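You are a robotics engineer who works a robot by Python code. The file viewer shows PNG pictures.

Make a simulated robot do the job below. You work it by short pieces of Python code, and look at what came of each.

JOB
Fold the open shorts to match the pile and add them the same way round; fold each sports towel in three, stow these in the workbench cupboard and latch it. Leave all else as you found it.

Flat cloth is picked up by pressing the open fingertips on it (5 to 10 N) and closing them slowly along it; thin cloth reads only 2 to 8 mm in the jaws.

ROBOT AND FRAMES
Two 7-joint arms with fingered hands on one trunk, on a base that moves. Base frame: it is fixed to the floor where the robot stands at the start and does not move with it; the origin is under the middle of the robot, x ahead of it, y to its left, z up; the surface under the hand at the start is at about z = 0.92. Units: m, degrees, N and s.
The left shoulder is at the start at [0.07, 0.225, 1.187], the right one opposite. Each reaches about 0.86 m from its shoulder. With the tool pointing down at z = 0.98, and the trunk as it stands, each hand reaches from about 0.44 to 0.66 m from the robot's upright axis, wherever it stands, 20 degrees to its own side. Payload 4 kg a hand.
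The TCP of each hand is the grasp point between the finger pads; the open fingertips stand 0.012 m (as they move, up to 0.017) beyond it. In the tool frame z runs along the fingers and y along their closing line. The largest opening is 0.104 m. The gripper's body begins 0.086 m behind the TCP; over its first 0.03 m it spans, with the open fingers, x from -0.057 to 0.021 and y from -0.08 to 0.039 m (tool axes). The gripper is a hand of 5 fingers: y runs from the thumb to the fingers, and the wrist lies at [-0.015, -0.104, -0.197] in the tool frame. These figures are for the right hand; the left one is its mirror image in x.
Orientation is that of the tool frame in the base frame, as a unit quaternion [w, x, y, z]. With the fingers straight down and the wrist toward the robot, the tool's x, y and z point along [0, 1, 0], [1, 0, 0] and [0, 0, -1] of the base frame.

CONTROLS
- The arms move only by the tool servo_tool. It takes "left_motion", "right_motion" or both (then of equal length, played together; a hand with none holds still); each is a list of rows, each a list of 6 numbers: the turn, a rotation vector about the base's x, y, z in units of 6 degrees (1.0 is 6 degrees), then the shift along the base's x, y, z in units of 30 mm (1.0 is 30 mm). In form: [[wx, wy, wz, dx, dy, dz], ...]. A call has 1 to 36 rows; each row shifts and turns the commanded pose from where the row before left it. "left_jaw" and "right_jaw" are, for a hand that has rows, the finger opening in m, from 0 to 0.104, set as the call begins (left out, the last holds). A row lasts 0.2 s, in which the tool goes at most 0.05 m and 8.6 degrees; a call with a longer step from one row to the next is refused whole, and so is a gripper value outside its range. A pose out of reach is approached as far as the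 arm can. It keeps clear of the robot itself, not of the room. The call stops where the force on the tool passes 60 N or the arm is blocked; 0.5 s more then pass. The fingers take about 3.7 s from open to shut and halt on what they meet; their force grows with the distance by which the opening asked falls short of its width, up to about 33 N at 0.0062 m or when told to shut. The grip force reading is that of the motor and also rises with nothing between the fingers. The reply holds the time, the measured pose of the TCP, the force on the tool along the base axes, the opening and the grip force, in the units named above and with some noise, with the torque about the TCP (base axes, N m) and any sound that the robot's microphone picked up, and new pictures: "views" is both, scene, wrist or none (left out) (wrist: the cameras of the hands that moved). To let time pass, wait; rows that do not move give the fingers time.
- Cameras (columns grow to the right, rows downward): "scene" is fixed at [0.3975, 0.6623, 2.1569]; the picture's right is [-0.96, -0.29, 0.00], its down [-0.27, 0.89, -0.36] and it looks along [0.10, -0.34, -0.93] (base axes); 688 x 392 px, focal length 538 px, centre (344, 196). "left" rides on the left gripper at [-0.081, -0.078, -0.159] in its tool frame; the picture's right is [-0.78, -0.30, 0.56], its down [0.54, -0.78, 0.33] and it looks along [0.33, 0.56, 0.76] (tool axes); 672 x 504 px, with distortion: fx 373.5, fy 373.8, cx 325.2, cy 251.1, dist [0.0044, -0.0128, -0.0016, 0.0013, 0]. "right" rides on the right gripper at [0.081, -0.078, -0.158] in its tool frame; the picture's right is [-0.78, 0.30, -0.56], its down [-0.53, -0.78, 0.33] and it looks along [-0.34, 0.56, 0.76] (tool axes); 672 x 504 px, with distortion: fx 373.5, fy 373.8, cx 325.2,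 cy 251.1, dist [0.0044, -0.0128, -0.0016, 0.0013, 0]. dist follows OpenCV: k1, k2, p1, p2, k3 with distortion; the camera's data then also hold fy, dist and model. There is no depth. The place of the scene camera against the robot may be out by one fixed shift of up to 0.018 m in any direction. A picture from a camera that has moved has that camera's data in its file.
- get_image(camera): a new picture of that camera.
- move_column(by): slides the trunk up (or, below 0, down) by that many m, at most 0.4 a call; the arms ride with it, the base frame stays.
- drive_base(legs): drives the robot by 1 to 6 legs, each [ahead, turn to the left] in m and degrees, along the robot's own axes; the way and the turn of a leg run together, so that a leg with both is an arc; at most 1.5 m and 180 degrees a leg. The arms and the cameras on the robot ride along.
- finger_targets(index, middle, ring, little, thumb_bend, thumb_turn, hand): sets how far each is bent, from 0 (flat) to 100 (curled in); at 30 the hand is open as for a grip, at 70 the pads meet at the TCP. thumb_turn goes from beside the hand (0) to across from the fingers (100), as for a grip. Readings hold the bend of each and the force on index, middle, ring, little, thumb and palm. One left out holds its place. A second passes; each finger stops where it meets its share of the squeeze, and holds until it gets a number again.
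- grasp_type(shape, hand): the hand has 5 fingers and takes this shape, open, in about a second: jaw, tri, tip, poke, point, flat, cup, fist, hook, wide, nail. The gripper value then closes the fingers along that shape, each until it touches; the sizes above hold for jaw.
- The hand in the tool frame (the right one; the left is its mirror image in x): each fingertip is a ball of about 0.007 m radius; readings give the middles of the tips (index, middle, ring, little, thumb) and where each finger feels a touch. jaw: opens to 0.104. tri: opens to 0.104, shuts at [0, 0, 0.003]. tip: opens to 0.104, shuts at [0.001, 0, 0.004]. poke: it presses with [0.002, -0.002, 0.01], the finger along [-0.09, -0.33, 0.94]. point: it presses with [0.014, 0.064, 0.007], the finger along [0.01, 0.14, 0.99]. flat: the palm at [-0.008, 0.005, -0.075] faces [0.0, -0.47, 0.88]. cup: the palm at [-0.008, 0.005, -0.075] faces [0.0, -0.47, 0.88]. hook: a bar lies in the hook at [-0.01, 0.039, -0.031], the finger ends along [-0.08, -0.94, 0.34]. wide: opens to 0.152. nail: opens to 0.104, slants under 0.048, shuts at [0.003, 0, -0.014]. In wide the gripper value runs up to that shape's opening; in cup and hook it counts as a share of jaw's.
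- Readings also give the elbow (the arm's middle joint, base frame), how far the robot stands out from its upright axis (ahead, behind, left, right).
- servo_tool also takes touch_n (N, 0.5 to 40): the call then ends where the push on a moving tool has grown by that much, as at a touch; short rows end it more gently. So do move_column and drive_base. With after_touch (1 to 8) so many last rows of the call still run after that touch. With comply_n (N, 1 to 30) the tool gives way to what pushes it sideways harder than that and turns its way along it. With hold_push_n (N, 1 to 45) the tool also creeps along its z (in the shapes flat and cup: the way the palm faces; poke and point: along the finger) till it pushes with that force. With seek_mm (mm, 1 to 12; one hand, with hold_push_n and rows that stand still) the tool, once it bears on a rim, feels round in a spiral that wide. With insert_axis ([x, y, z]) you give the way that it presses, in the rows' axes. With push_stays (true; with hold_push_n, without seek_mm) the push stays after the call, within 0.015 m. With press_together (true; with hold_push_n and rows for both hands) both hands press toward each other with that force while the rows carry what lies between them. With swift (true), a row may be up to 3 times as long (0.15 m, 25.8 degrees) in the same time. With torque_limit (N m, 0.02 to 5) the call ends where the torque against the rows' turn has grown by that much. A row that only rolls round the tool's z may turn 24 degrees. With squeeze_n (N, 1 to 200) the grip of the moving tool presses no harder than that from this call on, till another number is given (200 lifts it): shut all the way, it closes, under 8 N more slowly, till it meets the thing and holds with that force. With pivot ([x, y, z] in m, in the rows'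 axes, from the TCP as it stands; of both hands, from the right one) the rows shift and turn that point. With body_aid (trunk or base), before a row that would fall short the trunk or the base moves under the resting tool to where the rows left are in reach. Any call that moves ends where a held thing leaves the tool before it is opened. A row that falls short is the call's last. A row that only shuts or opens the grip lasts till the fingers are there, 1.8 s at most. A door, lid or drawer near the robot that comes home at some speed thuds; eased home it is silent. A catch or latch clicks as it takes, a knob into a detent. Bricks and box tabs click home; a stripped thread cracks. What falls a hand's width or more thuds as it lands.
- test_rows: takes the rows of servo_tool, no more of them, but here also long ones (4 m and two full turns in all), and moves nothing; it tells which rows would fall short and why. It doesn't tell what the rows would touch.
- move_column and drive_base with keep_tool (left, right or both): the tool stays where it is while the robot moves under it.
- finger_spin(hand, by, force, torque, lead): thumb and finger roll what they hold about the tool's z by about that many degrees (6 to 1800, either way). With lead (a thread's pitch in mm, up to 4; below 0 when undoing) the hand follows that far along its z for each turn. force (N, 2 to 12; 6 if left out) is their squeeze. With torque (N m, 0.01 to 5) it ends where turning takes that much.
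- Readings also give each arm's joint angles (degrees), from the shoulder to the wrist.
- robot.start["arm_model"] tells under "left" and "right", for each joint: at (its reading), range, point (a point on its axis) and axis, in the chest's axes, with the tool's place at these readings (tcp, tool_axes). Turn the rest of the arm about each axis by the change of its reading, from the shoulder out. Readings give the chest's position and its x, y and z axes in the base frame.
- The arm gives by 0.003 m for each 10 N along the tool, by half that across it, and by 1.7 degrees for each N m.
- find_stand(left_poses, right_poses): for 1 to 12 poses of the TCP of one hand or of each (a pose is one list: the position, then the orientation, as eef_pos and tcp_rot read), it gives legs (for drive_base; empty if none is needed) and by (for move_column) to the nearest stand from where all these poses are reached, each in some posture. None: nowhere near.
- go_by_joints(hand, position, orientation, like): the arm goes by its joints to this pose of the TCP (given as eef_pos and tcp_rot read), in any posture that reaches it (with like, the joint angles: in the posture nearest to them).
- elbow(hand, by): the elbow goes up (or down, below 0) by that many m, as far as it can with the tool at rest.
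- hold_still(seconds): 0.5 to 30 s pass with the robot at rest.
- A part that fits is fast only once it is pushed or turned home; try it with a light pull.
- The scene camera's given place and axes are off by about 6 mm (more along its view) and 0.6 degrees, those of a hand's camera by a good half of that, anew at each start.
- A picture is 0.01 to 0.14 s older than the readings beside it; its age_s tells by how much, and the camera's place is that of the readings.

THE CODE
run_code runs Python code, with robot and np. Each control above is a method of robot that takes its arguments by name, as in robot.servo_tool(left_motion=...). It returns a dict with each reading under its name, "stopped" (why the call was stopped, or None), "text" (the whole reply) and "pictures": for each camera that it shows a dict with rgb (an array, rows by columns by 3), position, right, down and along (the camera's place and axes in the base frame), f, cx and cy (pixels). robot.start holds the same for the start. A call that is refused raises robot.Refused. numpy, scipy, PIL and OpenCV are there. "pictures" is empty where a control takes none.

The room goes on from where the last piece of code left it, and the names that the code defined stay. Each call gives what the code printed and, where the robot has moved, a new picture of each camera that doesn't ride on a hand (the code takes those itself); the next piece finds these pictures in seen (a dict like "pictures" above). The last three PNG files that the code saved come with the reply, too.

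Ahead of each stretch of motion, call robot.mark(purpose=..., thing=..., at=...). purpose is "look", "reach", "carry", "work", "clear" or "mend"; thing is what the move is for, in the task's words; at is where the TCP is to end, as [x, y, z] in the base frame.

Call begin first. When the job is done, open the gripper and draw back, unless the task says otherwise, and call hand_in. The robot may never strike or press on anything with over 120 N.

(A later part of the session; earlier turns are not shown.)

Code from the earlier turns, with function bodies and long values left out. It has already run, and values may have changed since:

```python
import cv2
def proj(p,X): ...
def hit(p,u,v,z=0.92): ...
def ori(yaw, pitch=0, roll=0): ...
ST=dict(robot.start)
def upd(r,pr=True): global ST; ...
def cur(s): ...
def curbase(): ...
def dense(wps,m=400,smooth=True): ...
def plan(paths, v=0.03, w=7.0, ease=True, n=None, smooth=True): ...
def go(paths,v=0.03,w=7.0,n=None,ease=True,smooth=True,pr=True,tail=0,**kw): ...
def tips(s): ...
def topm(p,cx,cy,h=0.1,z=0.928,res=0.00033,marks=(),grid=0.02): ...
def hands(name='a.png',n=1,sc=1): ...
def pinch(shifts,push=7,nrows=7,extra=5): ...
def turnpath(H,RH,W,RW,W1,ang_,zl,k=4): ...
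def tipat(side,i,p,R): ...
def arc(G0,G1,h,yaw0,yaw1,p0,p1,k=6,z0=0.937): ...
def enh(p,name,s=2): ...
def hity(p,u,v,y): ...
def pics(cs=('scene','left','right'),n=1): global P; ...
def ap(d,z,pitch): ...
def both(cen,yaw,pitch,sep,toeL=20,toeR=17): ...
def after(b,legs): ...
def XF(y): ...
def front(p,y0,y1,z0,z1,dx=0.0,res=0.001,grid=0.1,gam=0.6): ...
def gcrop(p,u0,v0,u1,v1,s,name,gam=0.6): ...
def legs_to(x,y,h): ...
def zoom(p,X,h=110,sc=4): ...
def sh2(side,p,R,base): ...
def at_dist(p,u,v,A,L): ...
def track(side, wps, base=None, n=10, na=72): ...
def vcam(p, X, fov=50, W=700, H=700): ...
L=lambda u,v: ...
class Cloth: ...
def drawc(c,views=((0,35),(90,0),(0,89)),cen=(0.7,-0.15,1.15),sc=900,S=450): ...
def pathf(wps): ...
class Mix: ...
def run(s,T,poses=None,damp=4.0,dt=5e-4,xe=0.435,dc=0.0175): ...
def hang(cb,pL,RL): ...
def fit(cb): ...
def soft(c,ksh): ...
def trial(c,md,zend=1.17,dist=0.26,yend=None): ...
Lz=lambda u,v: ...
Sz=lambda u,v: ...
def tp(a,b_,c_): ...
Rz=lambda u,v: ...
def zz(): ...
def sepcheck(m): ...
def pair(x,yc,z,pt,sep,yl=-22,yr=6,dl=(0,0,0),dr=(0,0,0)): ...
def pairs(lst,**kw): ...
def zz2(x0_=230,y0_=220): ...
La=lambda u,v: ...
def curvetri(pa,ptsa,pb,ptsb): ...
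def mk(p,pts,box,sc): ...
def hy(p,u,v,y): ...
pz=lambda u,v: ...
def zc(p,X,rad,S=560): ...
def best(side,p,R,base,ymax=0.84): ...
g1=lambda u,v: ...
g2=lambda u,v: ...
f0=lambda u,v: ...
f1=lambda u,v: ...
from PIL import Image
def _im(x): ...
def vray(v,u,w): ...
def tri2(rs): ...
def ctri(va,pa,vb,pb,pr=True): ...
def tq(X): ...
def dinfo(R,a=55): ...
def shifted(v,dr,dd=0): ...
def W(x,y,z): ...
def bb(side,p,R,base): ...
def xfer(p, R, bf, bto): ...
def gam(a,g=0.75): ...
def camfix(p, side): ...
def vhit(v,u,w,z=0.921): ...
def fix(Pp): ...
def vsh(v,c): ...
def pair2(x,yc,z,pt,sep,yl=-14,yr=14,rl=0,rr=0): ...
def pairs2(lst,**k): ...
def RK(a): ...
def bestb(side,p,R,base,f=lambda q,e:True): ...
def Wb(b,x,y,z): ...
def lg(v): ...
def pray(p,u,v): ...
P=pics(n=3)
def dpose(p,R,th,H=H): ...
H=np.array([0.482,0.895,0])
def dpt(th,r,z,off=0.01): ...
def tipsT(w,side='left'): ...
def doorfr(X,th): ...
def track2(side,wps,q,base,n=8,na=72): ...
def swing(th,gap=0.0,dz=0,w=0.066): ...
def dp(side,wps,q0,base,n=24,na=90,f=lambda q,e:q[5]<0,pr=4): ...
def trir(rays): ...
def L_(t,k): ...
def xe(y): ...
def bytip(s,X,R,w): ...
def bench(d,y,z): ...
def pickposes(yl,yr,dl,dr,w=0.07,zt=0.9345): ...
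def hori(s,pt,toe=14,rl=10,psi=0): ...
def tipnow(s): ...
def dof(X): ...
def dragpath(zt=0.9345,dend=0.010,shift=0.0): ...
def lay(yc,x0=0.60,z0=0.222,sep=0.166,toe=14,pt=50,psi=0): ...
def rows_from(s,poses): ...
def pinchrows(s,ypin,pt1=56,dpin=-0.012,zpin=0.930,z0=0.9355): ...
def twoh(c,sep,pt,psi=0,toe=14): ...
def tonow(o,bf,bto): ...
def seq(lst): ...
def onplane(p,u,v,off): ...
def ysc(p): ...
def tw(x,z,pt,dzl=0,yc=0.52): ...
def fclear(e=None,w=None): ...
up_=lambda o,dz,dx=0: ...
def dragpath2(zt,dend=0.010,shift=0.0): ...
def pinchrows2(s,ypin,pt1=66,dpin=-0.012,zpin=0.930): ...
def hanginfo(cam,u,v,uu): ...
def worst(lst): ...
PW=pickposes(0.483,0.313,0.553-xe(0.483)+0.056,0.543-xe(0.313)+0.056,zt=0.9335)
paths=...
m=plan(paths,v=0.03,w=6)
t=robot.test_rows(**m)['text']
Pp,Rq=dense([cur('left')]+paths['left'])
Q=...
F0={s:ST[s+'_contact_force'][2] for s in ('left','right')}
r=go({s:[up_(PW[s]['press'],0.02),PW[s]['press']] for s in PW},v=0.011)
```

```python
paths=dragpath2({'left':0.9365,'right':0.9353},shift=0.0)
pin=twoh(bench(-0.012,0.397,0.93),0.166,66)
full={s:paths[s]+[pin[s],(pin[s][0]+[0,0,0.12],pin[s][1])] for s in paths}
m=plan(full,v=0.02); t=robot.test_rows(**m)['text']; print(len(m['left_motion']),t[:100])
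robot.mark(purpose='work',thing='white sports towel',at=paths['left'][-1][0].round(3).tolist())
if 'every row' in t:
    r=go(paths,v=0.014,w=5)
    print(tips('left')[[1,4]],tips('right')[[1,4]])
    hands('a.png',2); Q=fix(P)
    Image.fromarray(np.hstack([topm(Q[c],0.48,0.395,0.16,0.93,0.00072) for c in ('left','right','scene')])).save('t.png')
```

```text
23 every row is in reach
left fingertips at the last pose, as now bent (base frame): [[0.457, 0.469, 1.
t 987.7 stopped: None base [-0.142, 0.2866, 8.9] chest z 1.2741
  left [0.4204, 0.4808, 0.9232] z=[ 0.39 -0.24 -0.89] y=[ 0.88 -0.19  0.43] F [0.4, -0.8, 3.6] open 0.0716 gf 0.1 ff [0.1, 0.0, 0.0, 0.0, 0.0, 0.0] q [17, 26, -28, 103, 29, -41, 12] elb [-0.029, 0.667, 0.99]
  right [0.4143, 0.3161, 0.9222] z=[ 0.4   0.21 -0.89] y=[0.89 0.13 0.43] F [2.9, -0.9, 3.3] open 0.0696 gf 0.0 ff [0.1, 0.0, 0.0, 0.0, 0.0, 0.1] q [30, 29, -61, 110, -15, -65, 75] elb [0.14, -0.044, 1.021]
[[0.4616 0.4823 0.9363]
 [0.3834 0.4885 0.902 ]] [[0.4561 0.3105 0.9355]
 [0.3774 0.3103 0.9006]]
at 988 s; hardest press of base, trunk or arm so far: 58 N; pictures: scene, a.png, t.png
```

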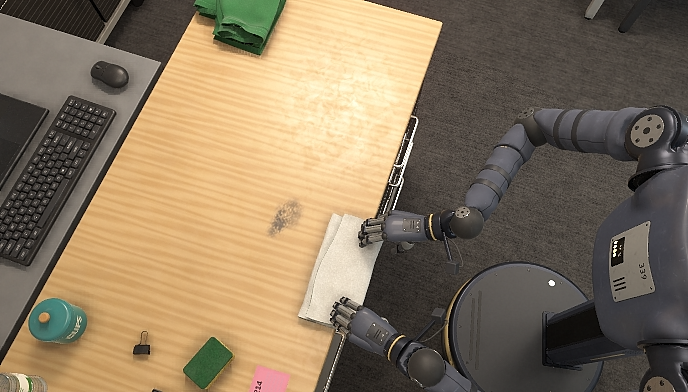

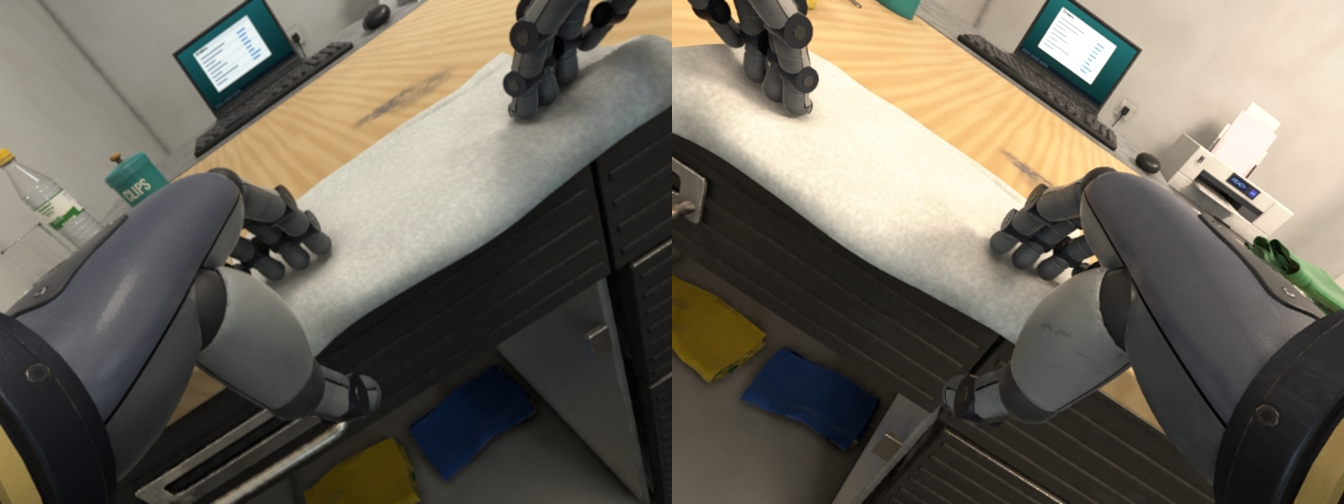

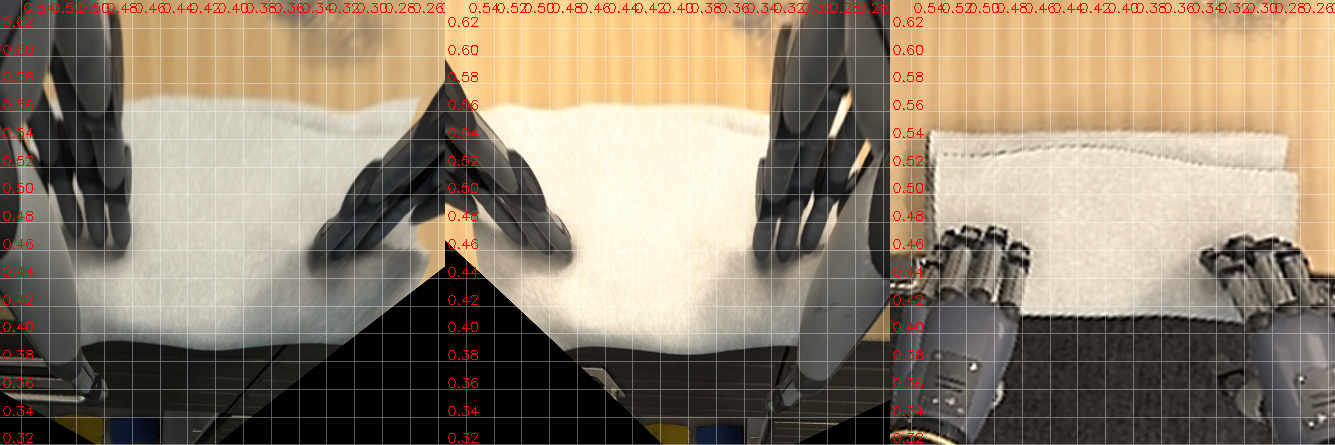

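```python
m={'left_motion':pinchrows2('left',0.479)+[[0]*6]*2,'right_motion':pinchrows2('right',0.315)+[[0]*6]*2}
t=robot.test_rows(**m)['text']; print(t[:100])
if 'every row' in t:
    robot.mark(purpose='reach',thing='white sports towel',at=bench(-0.012,0.479,0.93).round(3).tolist())
    r=upd(robot.servo_tool(**{k:v[:6] for k,v in m.items()}),False)
    if not r['stopped']:
        r=upd(robot.servo_tool(**{k:v[6:] for k,v in m.items()},left_jaw=0.0,right_jaw=0.0))
    print(r['stopped'],ST['left_fingertips'],ST['right_fingertips'])
    hands('a.png',2); Q=fix(P)
```

```text
left [(-0.06, 0.889, 0.008, 0.94), (-0.046, 0.873, 0.006, 0.942), (-0.036, 0.867, 0.001, 0.944), (-0.031, 0.88, 0.001, 0.944), (-0.025, 0.892, 0.001, 0.944), (-0.019, 0.905, 0.001, 0.944)]
right [(-0.059, 0.888, 0.01, 0.939), (-0.045, 0.873, 0.006, 0.942), (-0.036, 0.867, 0.001, 0.944), (-0.031, 0.88, 0.001, 0.944), (-0.025, 0.892, 0.001, 0.944), (-0.019, 0.905, 0.001, 0.944)]
every row is in reach
left fingertips at the last pose, as now bent (base frame): [[0.458, 0.468, 0.
t 992.7 stopped: None base [-0.142, 0.2866, 8.9] chest z 1.2749
  left [0.4383, 0.4796, 0.9317] z=[ 0.88 -0.26 -0.4 ] y=[ 0.39 -0.11  0.92] F [-2.1, -0.6, 0.4] open 0.0023 gf 32.7 ff [0.0, 0.1, 0.0, 0.0, 0.0, 0.0] q [8, 20, -28, 86, 18, 19, 4] elb [-0.067, 0.631, 0.967]
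  right [0.4323, 0.3158, 0.9311] z=[ 0.89  0.19 -0.41] y=[0.4  0.08 0.91] F [1.0, 1.5, 4.6] open 0.0 gf 28.4 ff [0.0, 0.1, 0.0, 0.0, 0.1, 0.0] q [22, 24, -68, 91, -81, -62, 110] elb [0.103, -0.022, 0.992]
None [[-0.0064, 0.0029, 0.0045], [0.0109, 0.0045, 0.0043], [0.0273, 0.0025, 0.0013], [0.0425, 0.0423, -0.0119], [0.0017, -0.0193, 0.0041]] [[0.0065, 0.0054, 0.0049], [-0.0109, 0.0062, 0.0056], [-0.0285, 0.0055, 0.0019], [-0.042, 0.0021, -0.0113], [-0.0001, -0.0175, 0.0052]]
at 993 s; hardest press of base, trunk or arm so far: 58 N; pictures: scene, a.png
```

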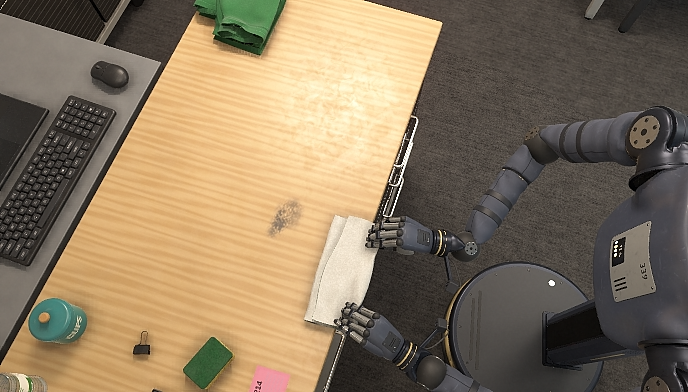

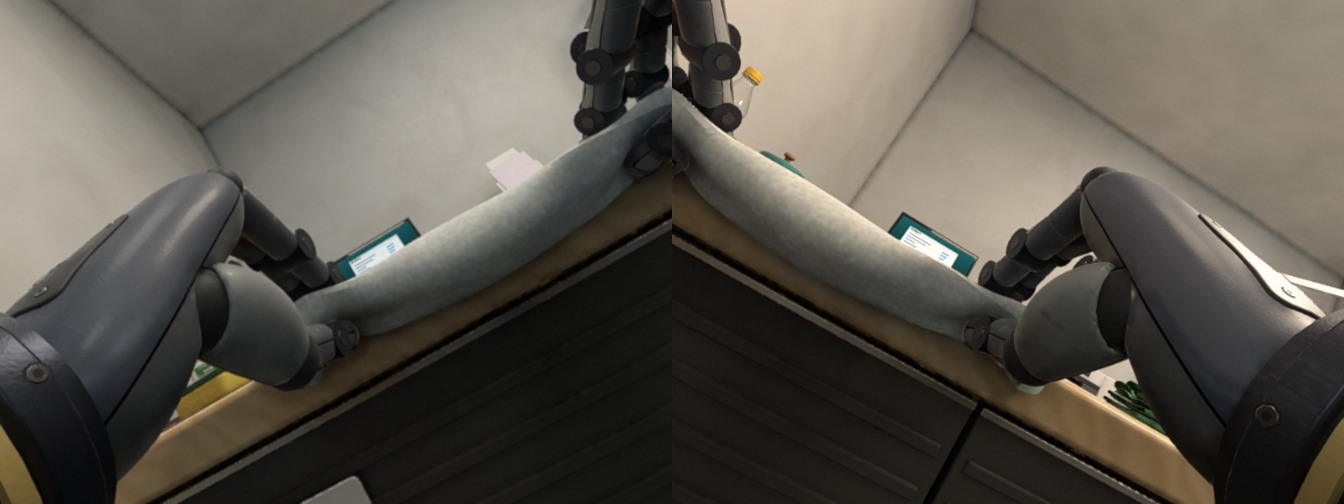

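```python
sep=0.164; c0=(cur('left')[0]+cur('right')[0])/2
lift=[twoh(c0+[0.012,0.0,0.05],sep,65),twoh(c0+[0.0,0.012,0.10],sep,61,-1),twoh((0.362,0.435,1.04),sep,58,-4)]
m=plan(seq(lift),v=0.018,w=5); t=robot.test_rows(**m)['text']; print(len(m['left_motion']),t[:100]); sepcheck(m)
if 'every row' in t:
    robot.mark(purpose='carry',thing='white sports towel',at=[0.56,0.65,0.218])
    r=go(seq(lift),v=0.018,w=5)
    hands('a.png',2); Q=fix(P)
    b=curbase()
    for s in ('left','right'):
        e=np.array(ST[s+'_elbow']); print(s,'radius',np.hypot(e[0]-b[0],e[1]-b[1]).round(3),'rel z',(e[2]-b[3]).round(3))
```

```text
13 every row is in reach
left fingertips at the last pose, as now bent (base frame): [[0.376, 0.509, 1.
[0.164 0.164 0.164 0.164 0.164 0.164 0.164 0.164 0.164 0.164 0.164 0.164
 0.164]
t 996.4 stopped: None base [-0.142, 0.2866, 8.9] chest z 1.2744
  left [0.3727, 0.5163, 1.0369] z=[ 0.79 -0.29 -0.54] y=[ 0.5  -0.18  0.84] F [-0.6, -0.7, -3.4] open 0.0 gf 33.3 ff [0.1, 0.0, 0.0, 0.0, 0.0, 0.0] q [0, 36, -18, 118, 25, -8, 10] elb [-0.121, 0.707, 1.004]
  right [0.3538, 0.3532, 1.037] z=[ 0.84  0.11 -0.53] y=[0.53 0.07 0.85] F [2.5, 1.3, 0.7] open 0.0 gf 33.0 ff [0.1, 0.0, 0.0, 0.0, 0.1, 0.0] q [20, 18, -67, 118, -64, -75, 73] elb [0.092, 0.011, 0.977]
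left radius 0.421 rel z -0.27
right radius 0.362 rel z -0.297
at 996 s; hardest press of base, trunk or arm so far: 58 N; pictures: scene, a.png
```

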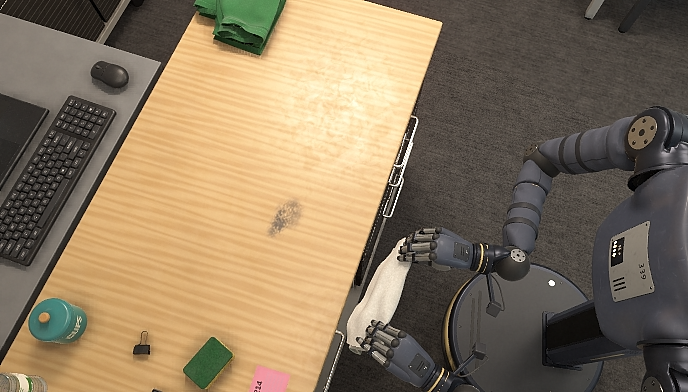

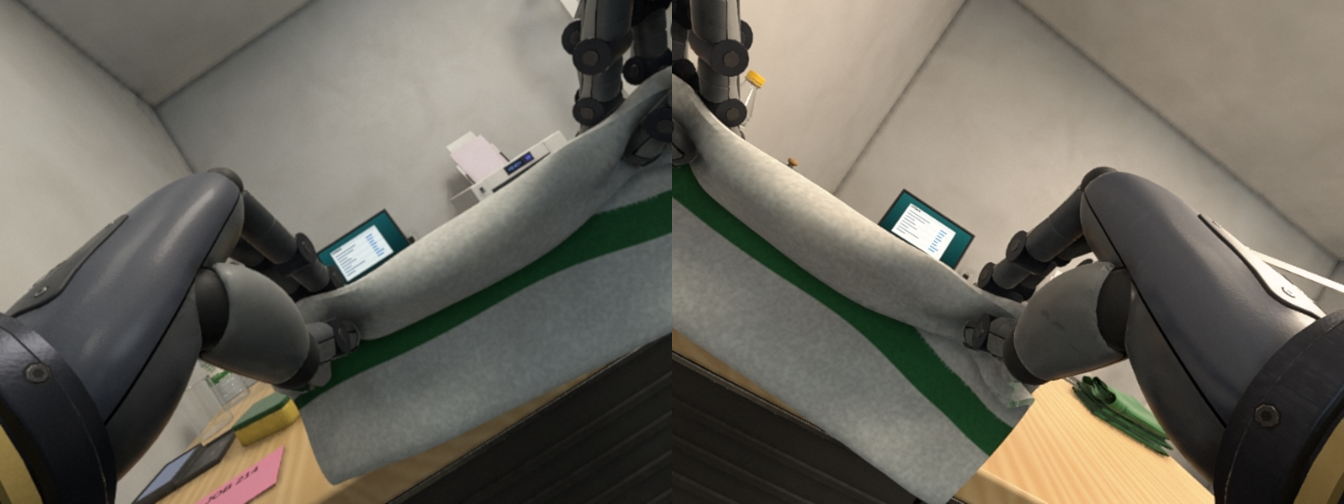

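```python
r=upd(robot.move_column(by=-0.33),False)
if not r['stopped']: r=upd(robot.move_column(by=-0.295),False)
if not r['stopped']: r=upd(robot.drive_base(legs=[[0.105,5.5]]))
print(r['stopped'])
hands('a.png',2); Q=fix(P)
Image.fromarray(np.hstack([gam(P[c]['rgb'],0.8) for c in ('left','right')])).save('a.png')
print([hanginfo('left',330,484,x) for x in (0.125,0.132)],[hanginfo('right',275,500,-x) for x in (0.125,0.132)])
sep=0.164; yc=0.572
lay0=[tw(0.52,0.36,57,0,0.53),tw(0.60,0.335,56,0,0.557),tw(0.655,0.315,56,0,yc)]
lay1=[tw(0.646,0.29,55,0,yc),tw(0.61,0.25,53,0,yc),tw(0.578,0.225,51,0,yc),tw(0.562,0.218,50,0,yc)]
worst(lay0+lay1)
```

```text
t 1007.2 stopped: None base [-0.0409, 0.3082, 14.6] chest z 0.6499
  left [0.4496, 0.5836, 0.4117] z=[ 0.82 -0.21 -0.54] y=[ 0.52 -0.13  0.84] F [-1.7, -0.5, -4.6] open 0.0 gf 32.6 ff [0.0, 0.1, 0.1, 0.1, 0.1, 0.0] q [0, 36, -18, 118, 24, -8, 11] elb [-0.06, 0.728, 0.38]
  right [0.4466, 0.4196, 0.4121] z=[ 0.82  0.19 -0.53] y=[0.52 0.12 0.85] F [1.7, 1.0, 1.2] open 0.0 gf 32.4 ff [0.1, 0.0, 0.0, 0.0, 0.0, 0.1] q [21, 18, -67, 118, -63, -76, 73] elb [0.22, 0.054, 0.353]
None
[(-0.019, -0.065), (-0.003, -0.073)] [(0.023, -0.107), (0.044, -0.118)]
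[0.523 0.615 0.36 ] door 0.002 forearm 0.086 elbow x 0.400 ext 0.462 0.448
[0.603 0.639 0.335] door 0.045 forearm 0.068 elbow x 0.394 ext 0.543 0.518
[0.658 0.652 0.315] door 0.099 forearm 0.051 elbow x 0.383 ext 0.601 0.570
[0.649 0.652 0.29 ] door 0.104 forearm 0.06 elbow x 0.375 ext 0.605 0.577
[0.613 0.654 0.25 ] door 0.092 forearm 0.083 elbow x 0.362 ext 0.598 0.577
[0.581 0.655 0.225] door 0.078 forearm 0.1 elbow x 0.354 ext 0.587 0.574
[0.565 0.655 0.218] door 0.068 forearm 0.106 elbow x 0.352 ext 0.579 0.569
at 1008 s; hardest press of base, trunk or arm so far: 58 N; pictures: scene, a.png
```

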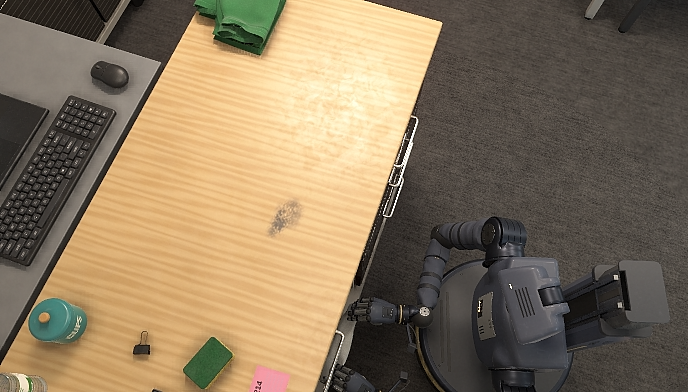

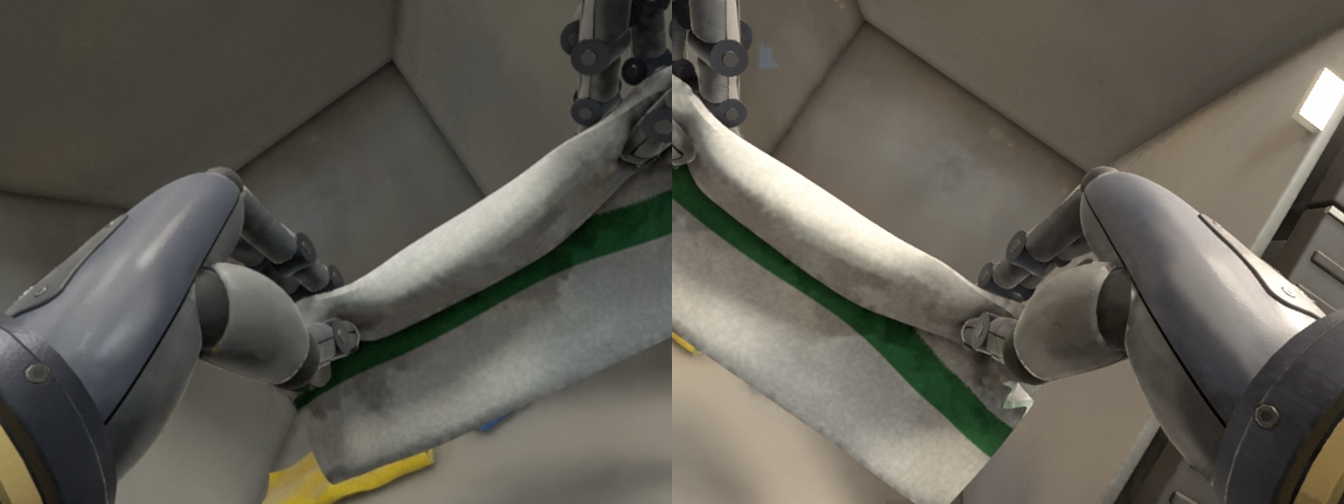

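```python
yc=0.576
lay0=[tw(0.52,0.355,57,0,0.512),tw(0.60,0.335,56,0,0.548),tw(0.658,0.322,56,-0.004,yc)]
lay1=[tw(0.651,0.295,55,-0.006,yc),tw(0.616,0.254,53,-0.004,yc),tw(0.583,0.228,51,0,yc),tw(0.566,0.220,50,0,yc)]
worst(lay0)
m=plan(seq(lay0+lay1),v=0.022,w=6); t=robot.test_rows(**m)['text']; print(len(m['left_motion']),t[:100])
if 'every row' in t:
    r=go(seq(lay0),v=0.02,w=6); print(fclear())
    hands('a.png',2); Q=fix(P)
    Image.fromarray(np.hstack([gam(P[c]['rgb'],0.7) for c in ('left','right')])).save('a.png')
```

```text
[0.523 0.597 0.355] door 0.008 forearm 0.092 elbow x 0.402 ext 0.459 0.440
[0.603 0.63  0.335] door 0.047 forearm 0.067 elbow x 0.397 ext 0.540 0.513
[0.661 0.656 0.318] door 0.100 forearm 0.05 elbow x 0.383 ext 0.603 0.570
21 every row is in reach
left fingertips at the last pose, as now bent (base frame): [[0.573, 0.652, 0.
t 1011.0 stopped: None base [-0.041, 0.3082, 14.6] chest z 0.6502
  left [0.6616, 0.6551, 0.3183] z=[ 0.8  -0.23 -0.56] y=[ 0.53 -0.16  0.83] F [-1.0, -0.9, -2.8] open 0.0 gf 33.6 ff [0.1, 0.1, 0.2, 0.0, 0.0, 0.0] q [49, 26, -62, 46, 24, 27, 32] elb [0.164, 0.723, 0.456]
  right [0.6547, 0.4918, 0.3222] z=[ 0.81  0.17 -0.56] y=[0.55 0.11 0.83] F [0.4, 1.4, 0.8] open 0.0 gf 33.1 ff [0.0, 0.0, 0.0, 0.1, 0.1, 0.1] q [40, 2, -62, 61, -64, -53, 102] elb [0.295, 0.163, 0.403]
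0.082
at 1012 s; hardest press of base, trunk or arm so far: 58 N; pictures: scene, a.png
```

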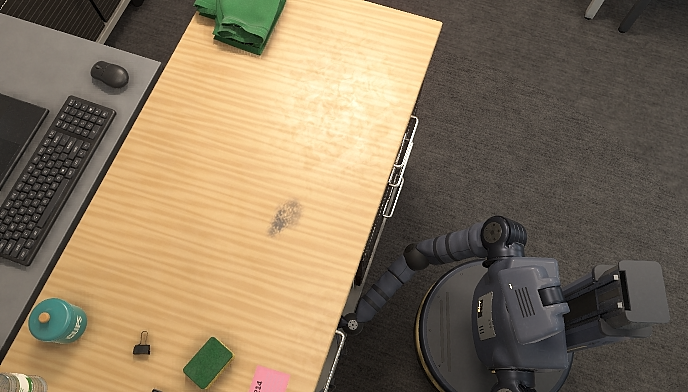

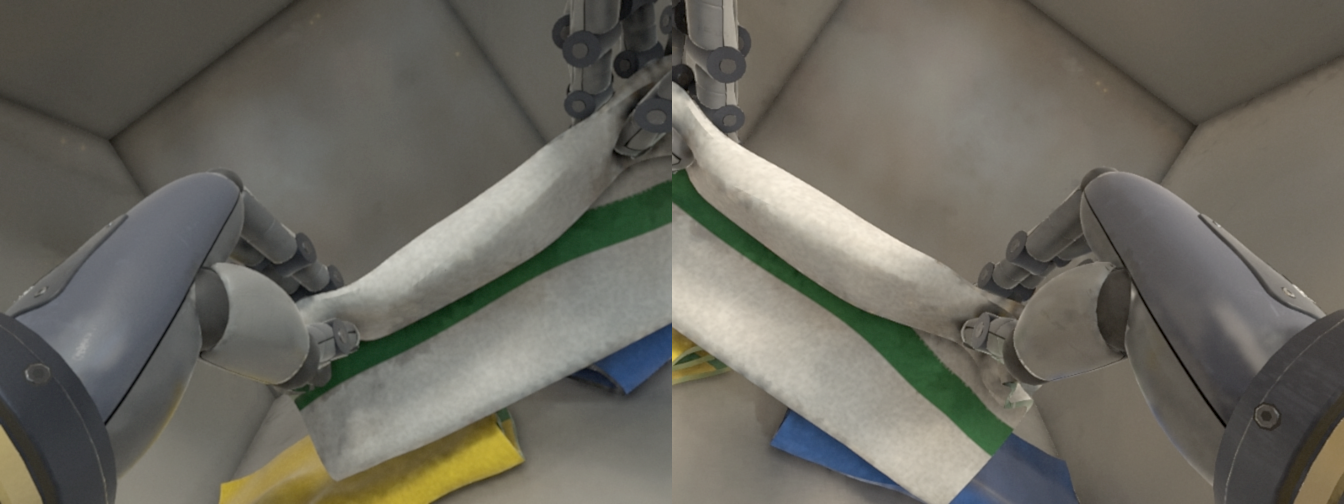

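```python
print(hit(Q['left'],626,394,0.198).round(3),hit(Q['left'],523,462,0.2).round(3),hit(Q['right'],101,446,0.198).round(3))
r=go(seq(lay1),v=0.011,w=6); print(fclear())
hands('a.png',2); Q=fix(P)
Image.fromarray(np.hstack([gam(P[c]['rgb'],0.7) for c in ('left','right')])).save('a.png')
```

```text
[0.672 0.554 0.198] [0.666 0.618 0.2  ] [0.668 0.545 0.198]
t 1015.2 stopped: None base [-0.0409, 0.3082, 14.6] chest z 0.65
  left [0.5695, 0.6597, 0.2193] z=[ 0.74 -0.22 -0.64] y=[ 0.61 -0.18  0.77] F [0.3, -3.6, -2.6] open 0.0 gf 33.0 ff [0.0, 0.1, 0.0, 0.1, 0.0, 0.0] q [34, 32, -57, 56, 25, 27, 25] elb [0.093, 0.739, 0.417]
  right [0.5629, 0.4954, 0.2201] z=[ 0.75  0.15 -0.64] y=[0.63 0.13 0.77] F [2.5, 2.2, 2.2] open 0.0 gf 32.8 ff [0.0, 0.0, 0.0, 0.1, 0.0, 0.1] q [30, 0, -67, 60, -68, -59, 106] elb [0.244, 0.164, 0.367]
0.152
at 1015 s; hardest press of base, trunk or arm so far: 58 N; pictures: scene, a.png
```

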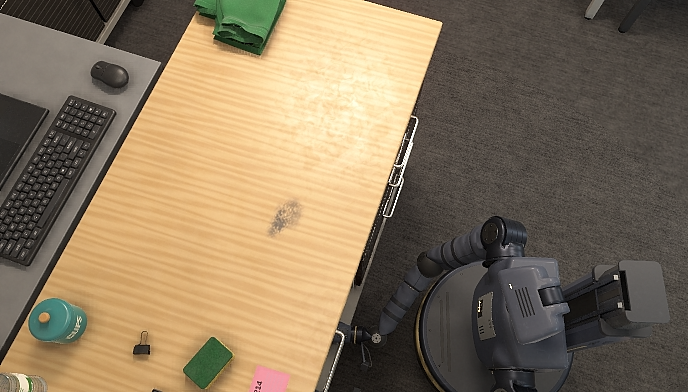

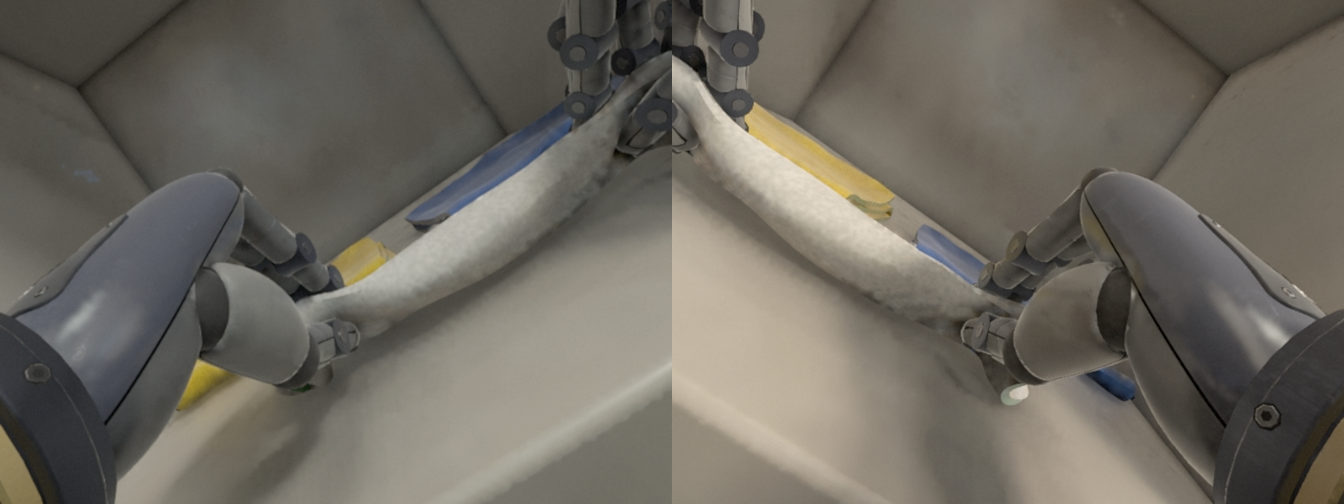

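```python
robot.mark(purpose='clear',thing='white sports towel',at=[0.53,0.655,0.36])
rel=[tw(0.564,0.2245,50,0,yc),tw(0.552,0.2285,50,0,yc-0.001),tw(0.528,0.2315,50,0,yc-0.003)]
r=go(seq(rel),n=8,left_jaw=0.05,right_jaw=0.05)
hands('a.png',2); Qlow=fix(P); imlow=np.hstack([gam(P[c]['rgb'],0.7) for c in ('left','right')])
Image.fromarray(imlow).save('a.png')
```

```text
t 1017.1 stopped: None base [-0.0409, 0.3082, 14.6] chest z 0.65
  left [0.5305, 0.6571, 0.2319] z=[ 0.73 -0.21 -0.65] y=[ 0.62 -0.19  0.76] F [0.6, 0.5, -3.2] open 0.0508 gf 0.0 ff [0.0, 0.0, 0.1, 0.0, 0.0, 0.0] q [26, 38, -52, 70, 27, 21, 21] elb [0.047, 0.759, 0.415]
  right [0.5248, 0.4936, 0.2309] z=[ 0.75  0.15 -0.65] y=[0.63 0.13 0.76] F [1.7, -0.9, 1.3] open 0.0505 gf 0.0 ff [0.0, 0.0, 0.1, 0.0, 0.0, 0.1] q [25, 2, -67, 70, -67, -63, 101] elb [0.225, 0.147, 0.355]
at 1017 s; hardest press of base, trunk or arm so far: 58 N; pictures: scene, a.png
```

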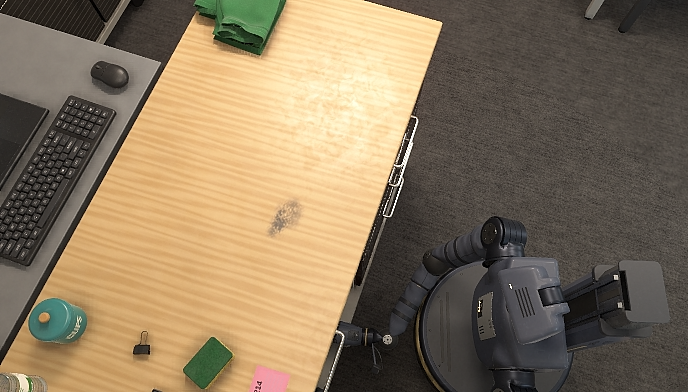

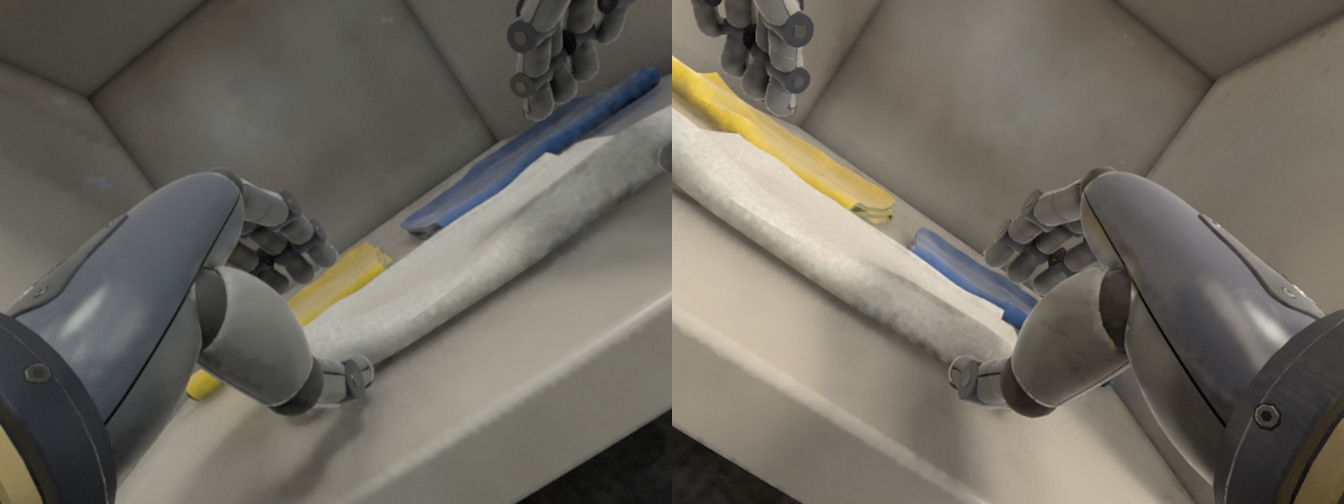

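```python
r=upd(robot.move_column(by=0.16))
hands('a.png',3); Q=fix(P); Qup=Q
Image.fromarray(np.hstack([gam(P[c]['rgb'],0.7) for c in ('left','right')])).save('a.png')
Image.fromarray(np.hstack([gam(topm(Q[c],0.66,0.575,0.21,0.208,0.000625),0.7) for c in ('left','right')])).save('t.png')
print('near fold',[hit(Qlow['left'],u,v,0.197).round(3).tolist() for u,v in ((380,370),(460,322),(560,255),(660,185))],[hit(Qlow['right'],u,v,0.197).round(3).tolist() for u,v in ((0,188),(100,258),(200,322),(280,375))])
```

```text
t 1019.7 stopped: None base [-0.0409, 0.3082, 14.6] chest z 0.8101
  left [0.531, 0.6583, 0.3914] z=[ 0.73 -0.21 -0.65] y=[ 0.62 -0.19  0.76] F [-1.4, -0.7, -3.0] open 0.0508 gf 0.0 ff [0.0, 0.0, 0.1, 0.0, 0.0, 0.0] q [27, 39, -52, 69, 27, 22, 20] elb [0.048, 0.76, 0.577]
  right [0.5247, 0.4937, 0.3908] z=[ 0.75  0.16 -0.65] y=[0.63 0.13 0.76] F [0.5, -0.4, 2.7] open 0.0505 gf 0.0 ff [0.0, 0.0, 0.0, 0.0, 0.0, 0.0] q [26, 2, -68, 70, -67, -63, 101] elb [0.228, 0.147, 0.516]
near fold [[0.518, 0.655, 0.197], [0.511, 0.61, 0.197], [0.51, 0.557, 0.197], [0.51, 0.504, 0.197]] [[0.514, 0.644, 0.197], [0.51, 0.591, 0.197], [0.51, 0.539, 0.197], [0.508, 0.493, 0.197]]
at 1020 s; hardest press of base, trunk or arm so far: 58 N; pictures: scene, a.png, t.png
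```

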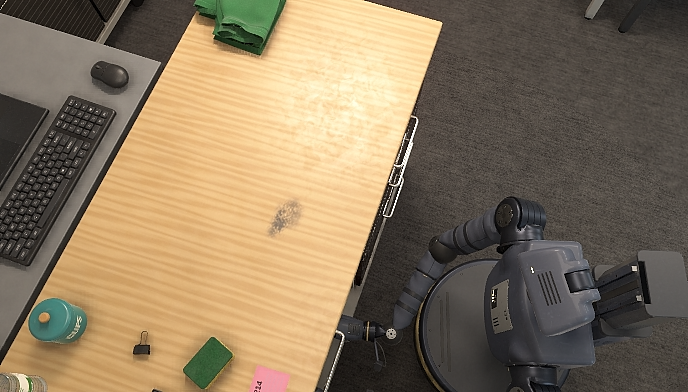

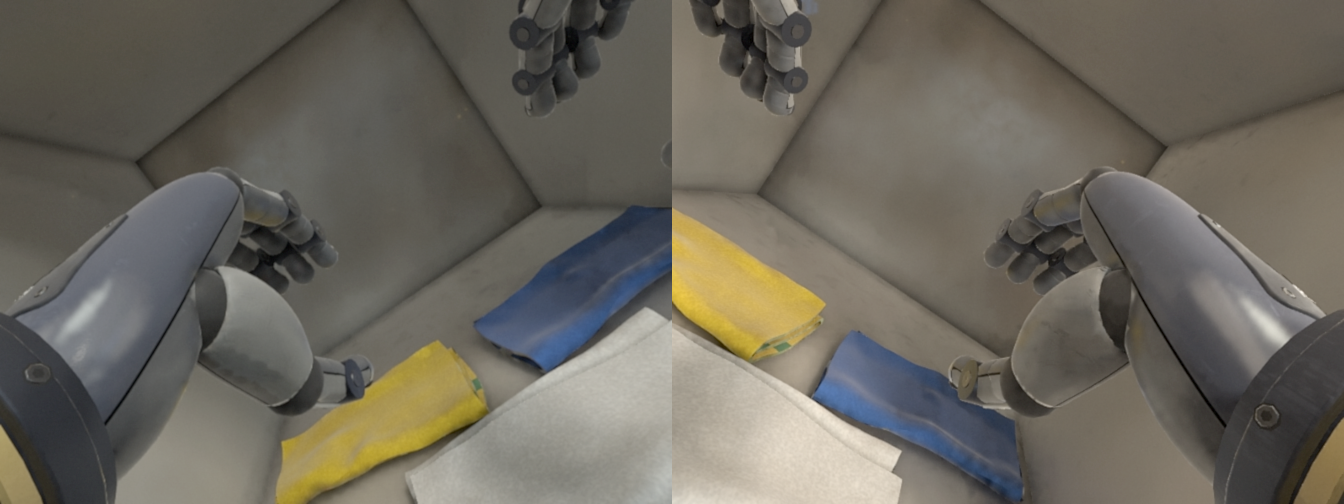

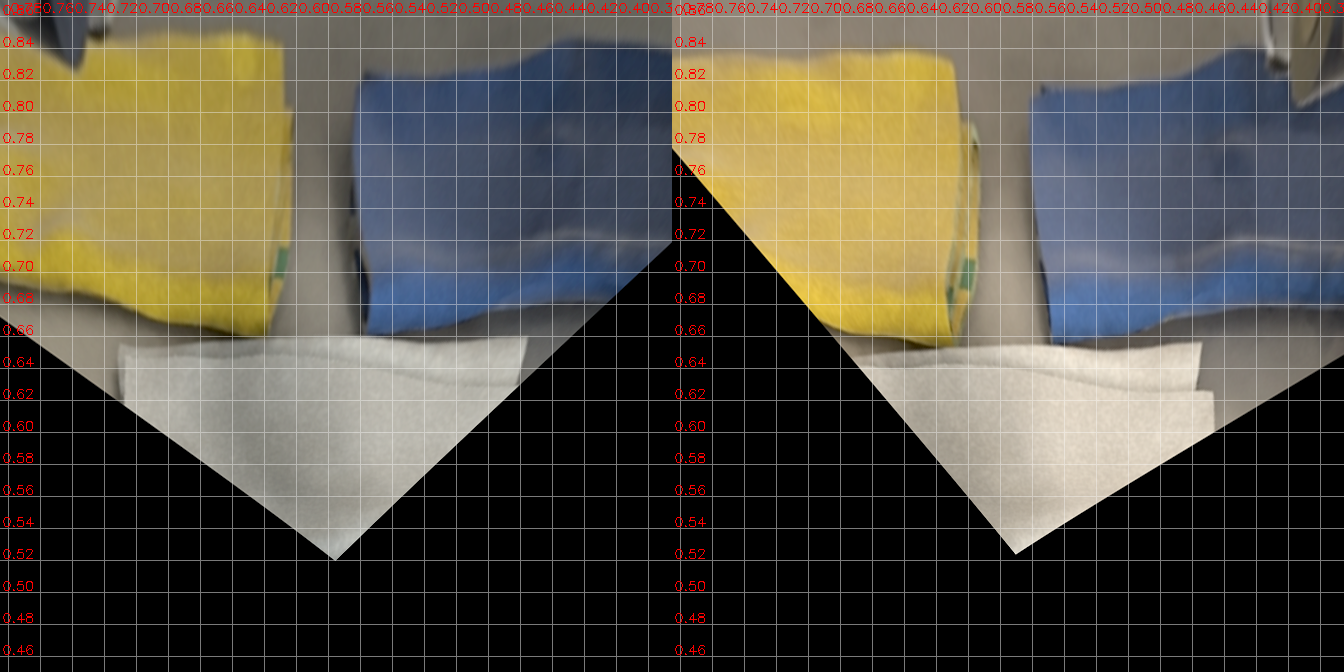

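```python
robot.mark(purpose='clear',thing='cupboard',at=[0.37,0.615,0.71])
r=upd(robot.drive_base(legs=[[-0.17,0]]))
hands('a.png',3); Q=fix(P); Qb=Q
Image.fromarray(np.hstack([gam(P[c]['rgb'],0.7) for c in ('left','right')])).save('a.png')
Image.fromarray(np.hstack([gam(topm(Q[c],0.66,0.575,0.3,0.206,0.000893),0.7) for c in ('left','right')])).save('t.png')
b=curbase(); print(np.hypot(b[0]-H[0],b[1]-H[1]),tips('left')[:,0].max())
```

```text
t 1021.2 stopped: None base [-0.2054, 0.2598, 14.6] chest z 0.81
  left [0.368, 0.6164, 0.3911] z=[ 0.73 -0.21 -0.65] y=[ 0.62 -0.18  0.76] F [-2.5, 0.5, -1.7] open 0.0508 gf 0.2 ff [0.0, 0.0, 0.0, 0.1, 0.1, 0.0] q [27, 39, -52, 69, 28, 21, 20] elb [-0.115, 0.718, 0.576]
  right [0.3618, 0.4518, 0.3905] z=[ 0.75  0.16 -0.65] y=[0.64 0.13 0.76] F [1.6, -1.1, 2.2] open 0.0505 gf 0.0 ff [0.0, 0.0, 0.0, 0.0, 0.0, 0.0] q [26, 2, -68, 70, -67, -63, 101] elb [0.065, 0.105, 0.516]
0.9359475412650006 0.3972
at 1021 s; hardest press of base, trunk or arm so far: 58 N; pictures: scene, a.png, t.png
```

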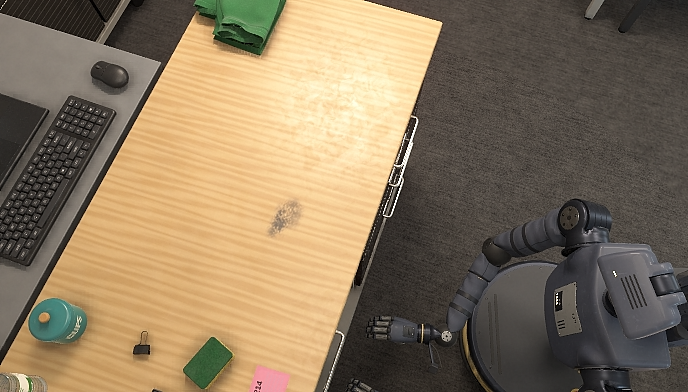

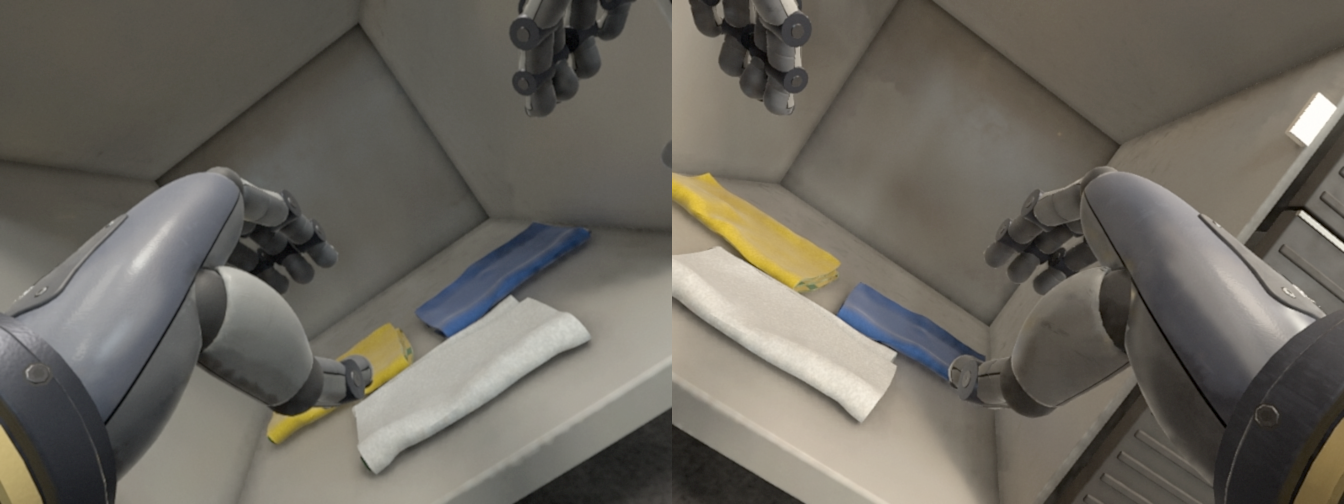

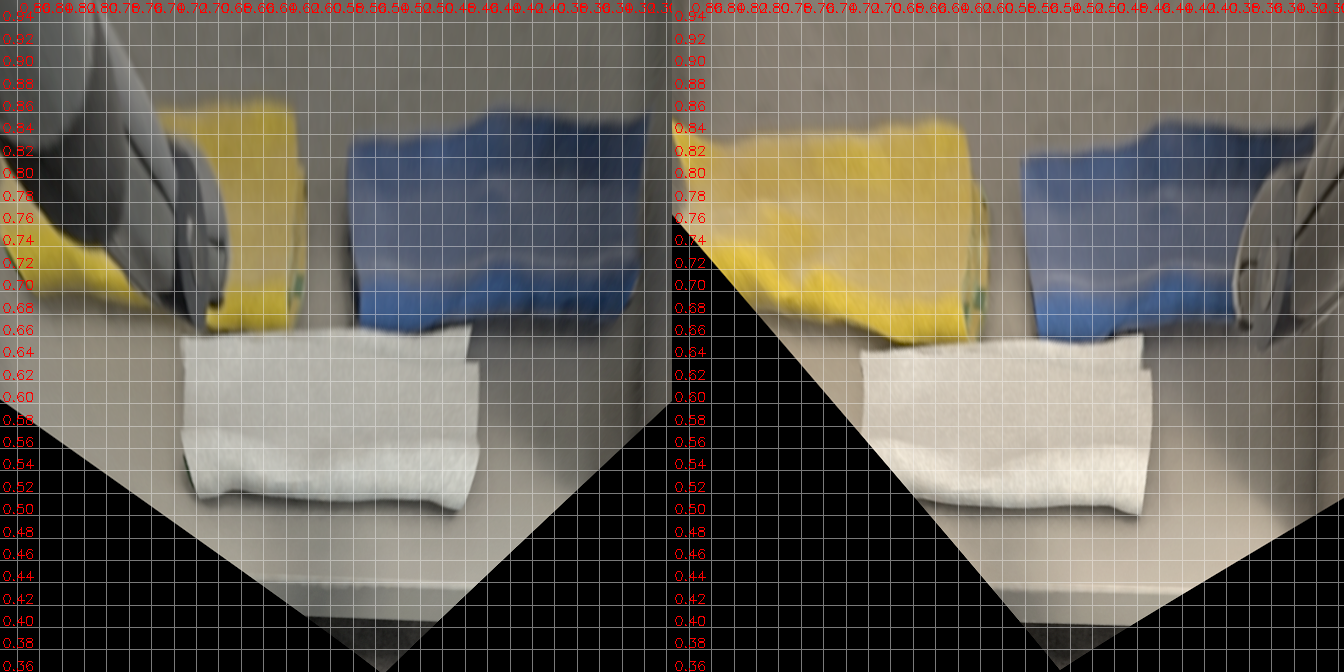

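```python
robot.mark(purpose='reach',thing='cupboard door',at=swing(82)[0].round(3).tolist())
r=upd(robot.move_column(by=0.32),False); b=curbase()
hov=swing(82,0.0,0.075)
paths={'left':[(np.array([0.27,0.68,0.785]),ori(-22,32,4)),(np.array([0.13,0.76,0.825]),ori(-33,10,12)),hov],
       'right':[(np.array([0.325,0.36,0.745]),ori(18,53,0)),(np.array([0.31,0.25,0.79]),ori(26,57,0)),(np.array([0.31,0.14,0.83]),ori(34,62,0))]}
cl=[swing(82)]+[swing(t,0.0) for t in (70,55,40,28,16)]
m=plan(paths,v=0.035,w=7); t=robot.test_rows(**m)['text']; print(len(m['left_motion']),t[:200])
m2=plan({'left':paths['left']+cl},v=0.045,w=8); print(len(m2['left_motion']),robot.test_rows(**m2)['text'][:200])
for s in paths: dp(s,[cur(s)]+paths[s],ST[s+'_joint angles'],b,f=lambda q,e:True,n=16,pr=4)
print(r['stopped'],b)
```

```text
16 every row is in reach
left fingertips at the last pose, as now bent (base frame): [[0.012, 0.807, 0.812], [0.023, 0.819, 0.818], [0.033, 0.828, 0.826], [0.043, 0.834, 0.845], [-0.034, 0.851, 0.826]]
r
26 every row is in reach
left fingertips at the last pose, as now bent (base frame): [[0.353, 0.445, 0.736], [0.363, 0.459, 0.739], [0.373, 0.47, 0.744], [0.383, 0.481, 0.76], [0.304, 0.487, 0.741]]
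    ([0.3, 0.66, 0.77], 52, [26, 59, -50, 92, -22, 7, 77], [-0.18, 0.78, 0.97])
    ([0.2, 0.72, 0.81], 39, [25, 81, -50, 105, -61, 15, 120], [-0.24, 0.82, 1.07])
    ([0.1, 0.78, 0.82], 31, [18, 102, -51, 113, -49, 18, 105], [-0.28, 0.81, 1.18])
    ([-0.01, 0.83, 0.82], 26, [27, 115, -68, 118, -54, 16, 97], [-0.32, 0.78, 1.24])
    ([0.33, 0.39, 0.74], 40, [19, 17, -66, 90, -69, -61, 97], [0.05, 0.01, 0.83])
    ([0.31, 0.31, 0.77], 38, [12, 33, -62, 106, -72, -54, 101], [0.03, -0.08, 0.85])
    ([0.31, 0.22, 0.8], 29, [4, 50, -54, 115, -80, -46, 116], [0.01, -0.17, 0.91])
    ([0.31, 0.14, 0.83], 28, [9, 71, -62, 116, -93, -52, 143], [0.02, -0.23, 1.01])
None (-0.2052, 0.2599, 14.6, 1.1301)
at 1026 s; hardest press of base, trunk or arm so far: 58 N; pictures: scene
```

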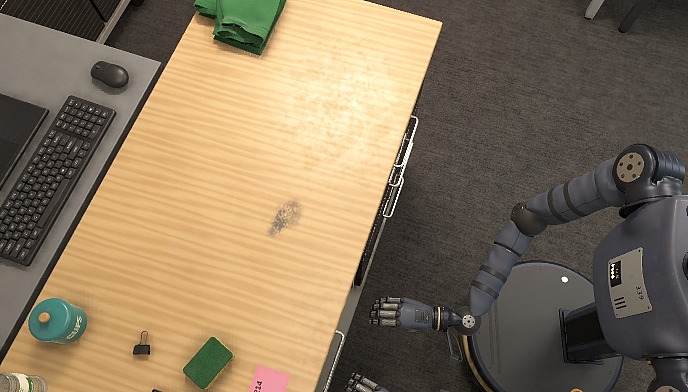

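```python
r=go(paths,v=0.035,w=7,left_jaw=0.066,right_jaw=0.036)
hands('a.png',2); Q=fix(P)
im=gam(P['left']['rgb'],0.7).copy()
for th,col in ((81.5,(255,0,0)),(85,(0,255,0))):
    for rr in np.linspace(0.2,0.608,12):
        for off in (0,0.02):
            uv=proj(Q['left'],dpt(th,rr,0.762,off))
            if np.isfinite(uv).all(): cv2.circle(im,(int(uv[0]),int(uv[1])),2,col,-1)
Image.fromarray(im).resize((1008,756)).save('z.png')
```

```text
t 1029.3 stopped: None base [-0.2052, 0.2599, 14.6] chest z 1.1317
  left [-0.009, 0.8291, 0.8236] z=[ 0.1   0.37 -0.92] y=[ 0.77 -0.61 -0.16] F [-1.4, -1.0, -1.1] open 0.0647 gf 0.0 ff [0.0, 0.1, 0.0, 0.0, 0.0, 0.0] q [96, 116, -114, 118, -88, 44, 116] elb [-0.39, 0.762, 1.111]
  right [0.3098, 0.1399, 0.8314] z=[ 0.73  0.49 -0.47] y=[0.39 0.26 0.88] F [1.3, 1.4, 1.4] open 0.0353 gf 0.1 ff [0.0, 0.1, 0.0, 0.1, 0.0, 0.0] q [13, 72, -67, 116, -92, -54, 143] elb [0.032, -0.227, 1.014]
at 1029 s; hardest press of base, trunk or arm so far: 58 N; pictures: scene, a.png, z.png
```

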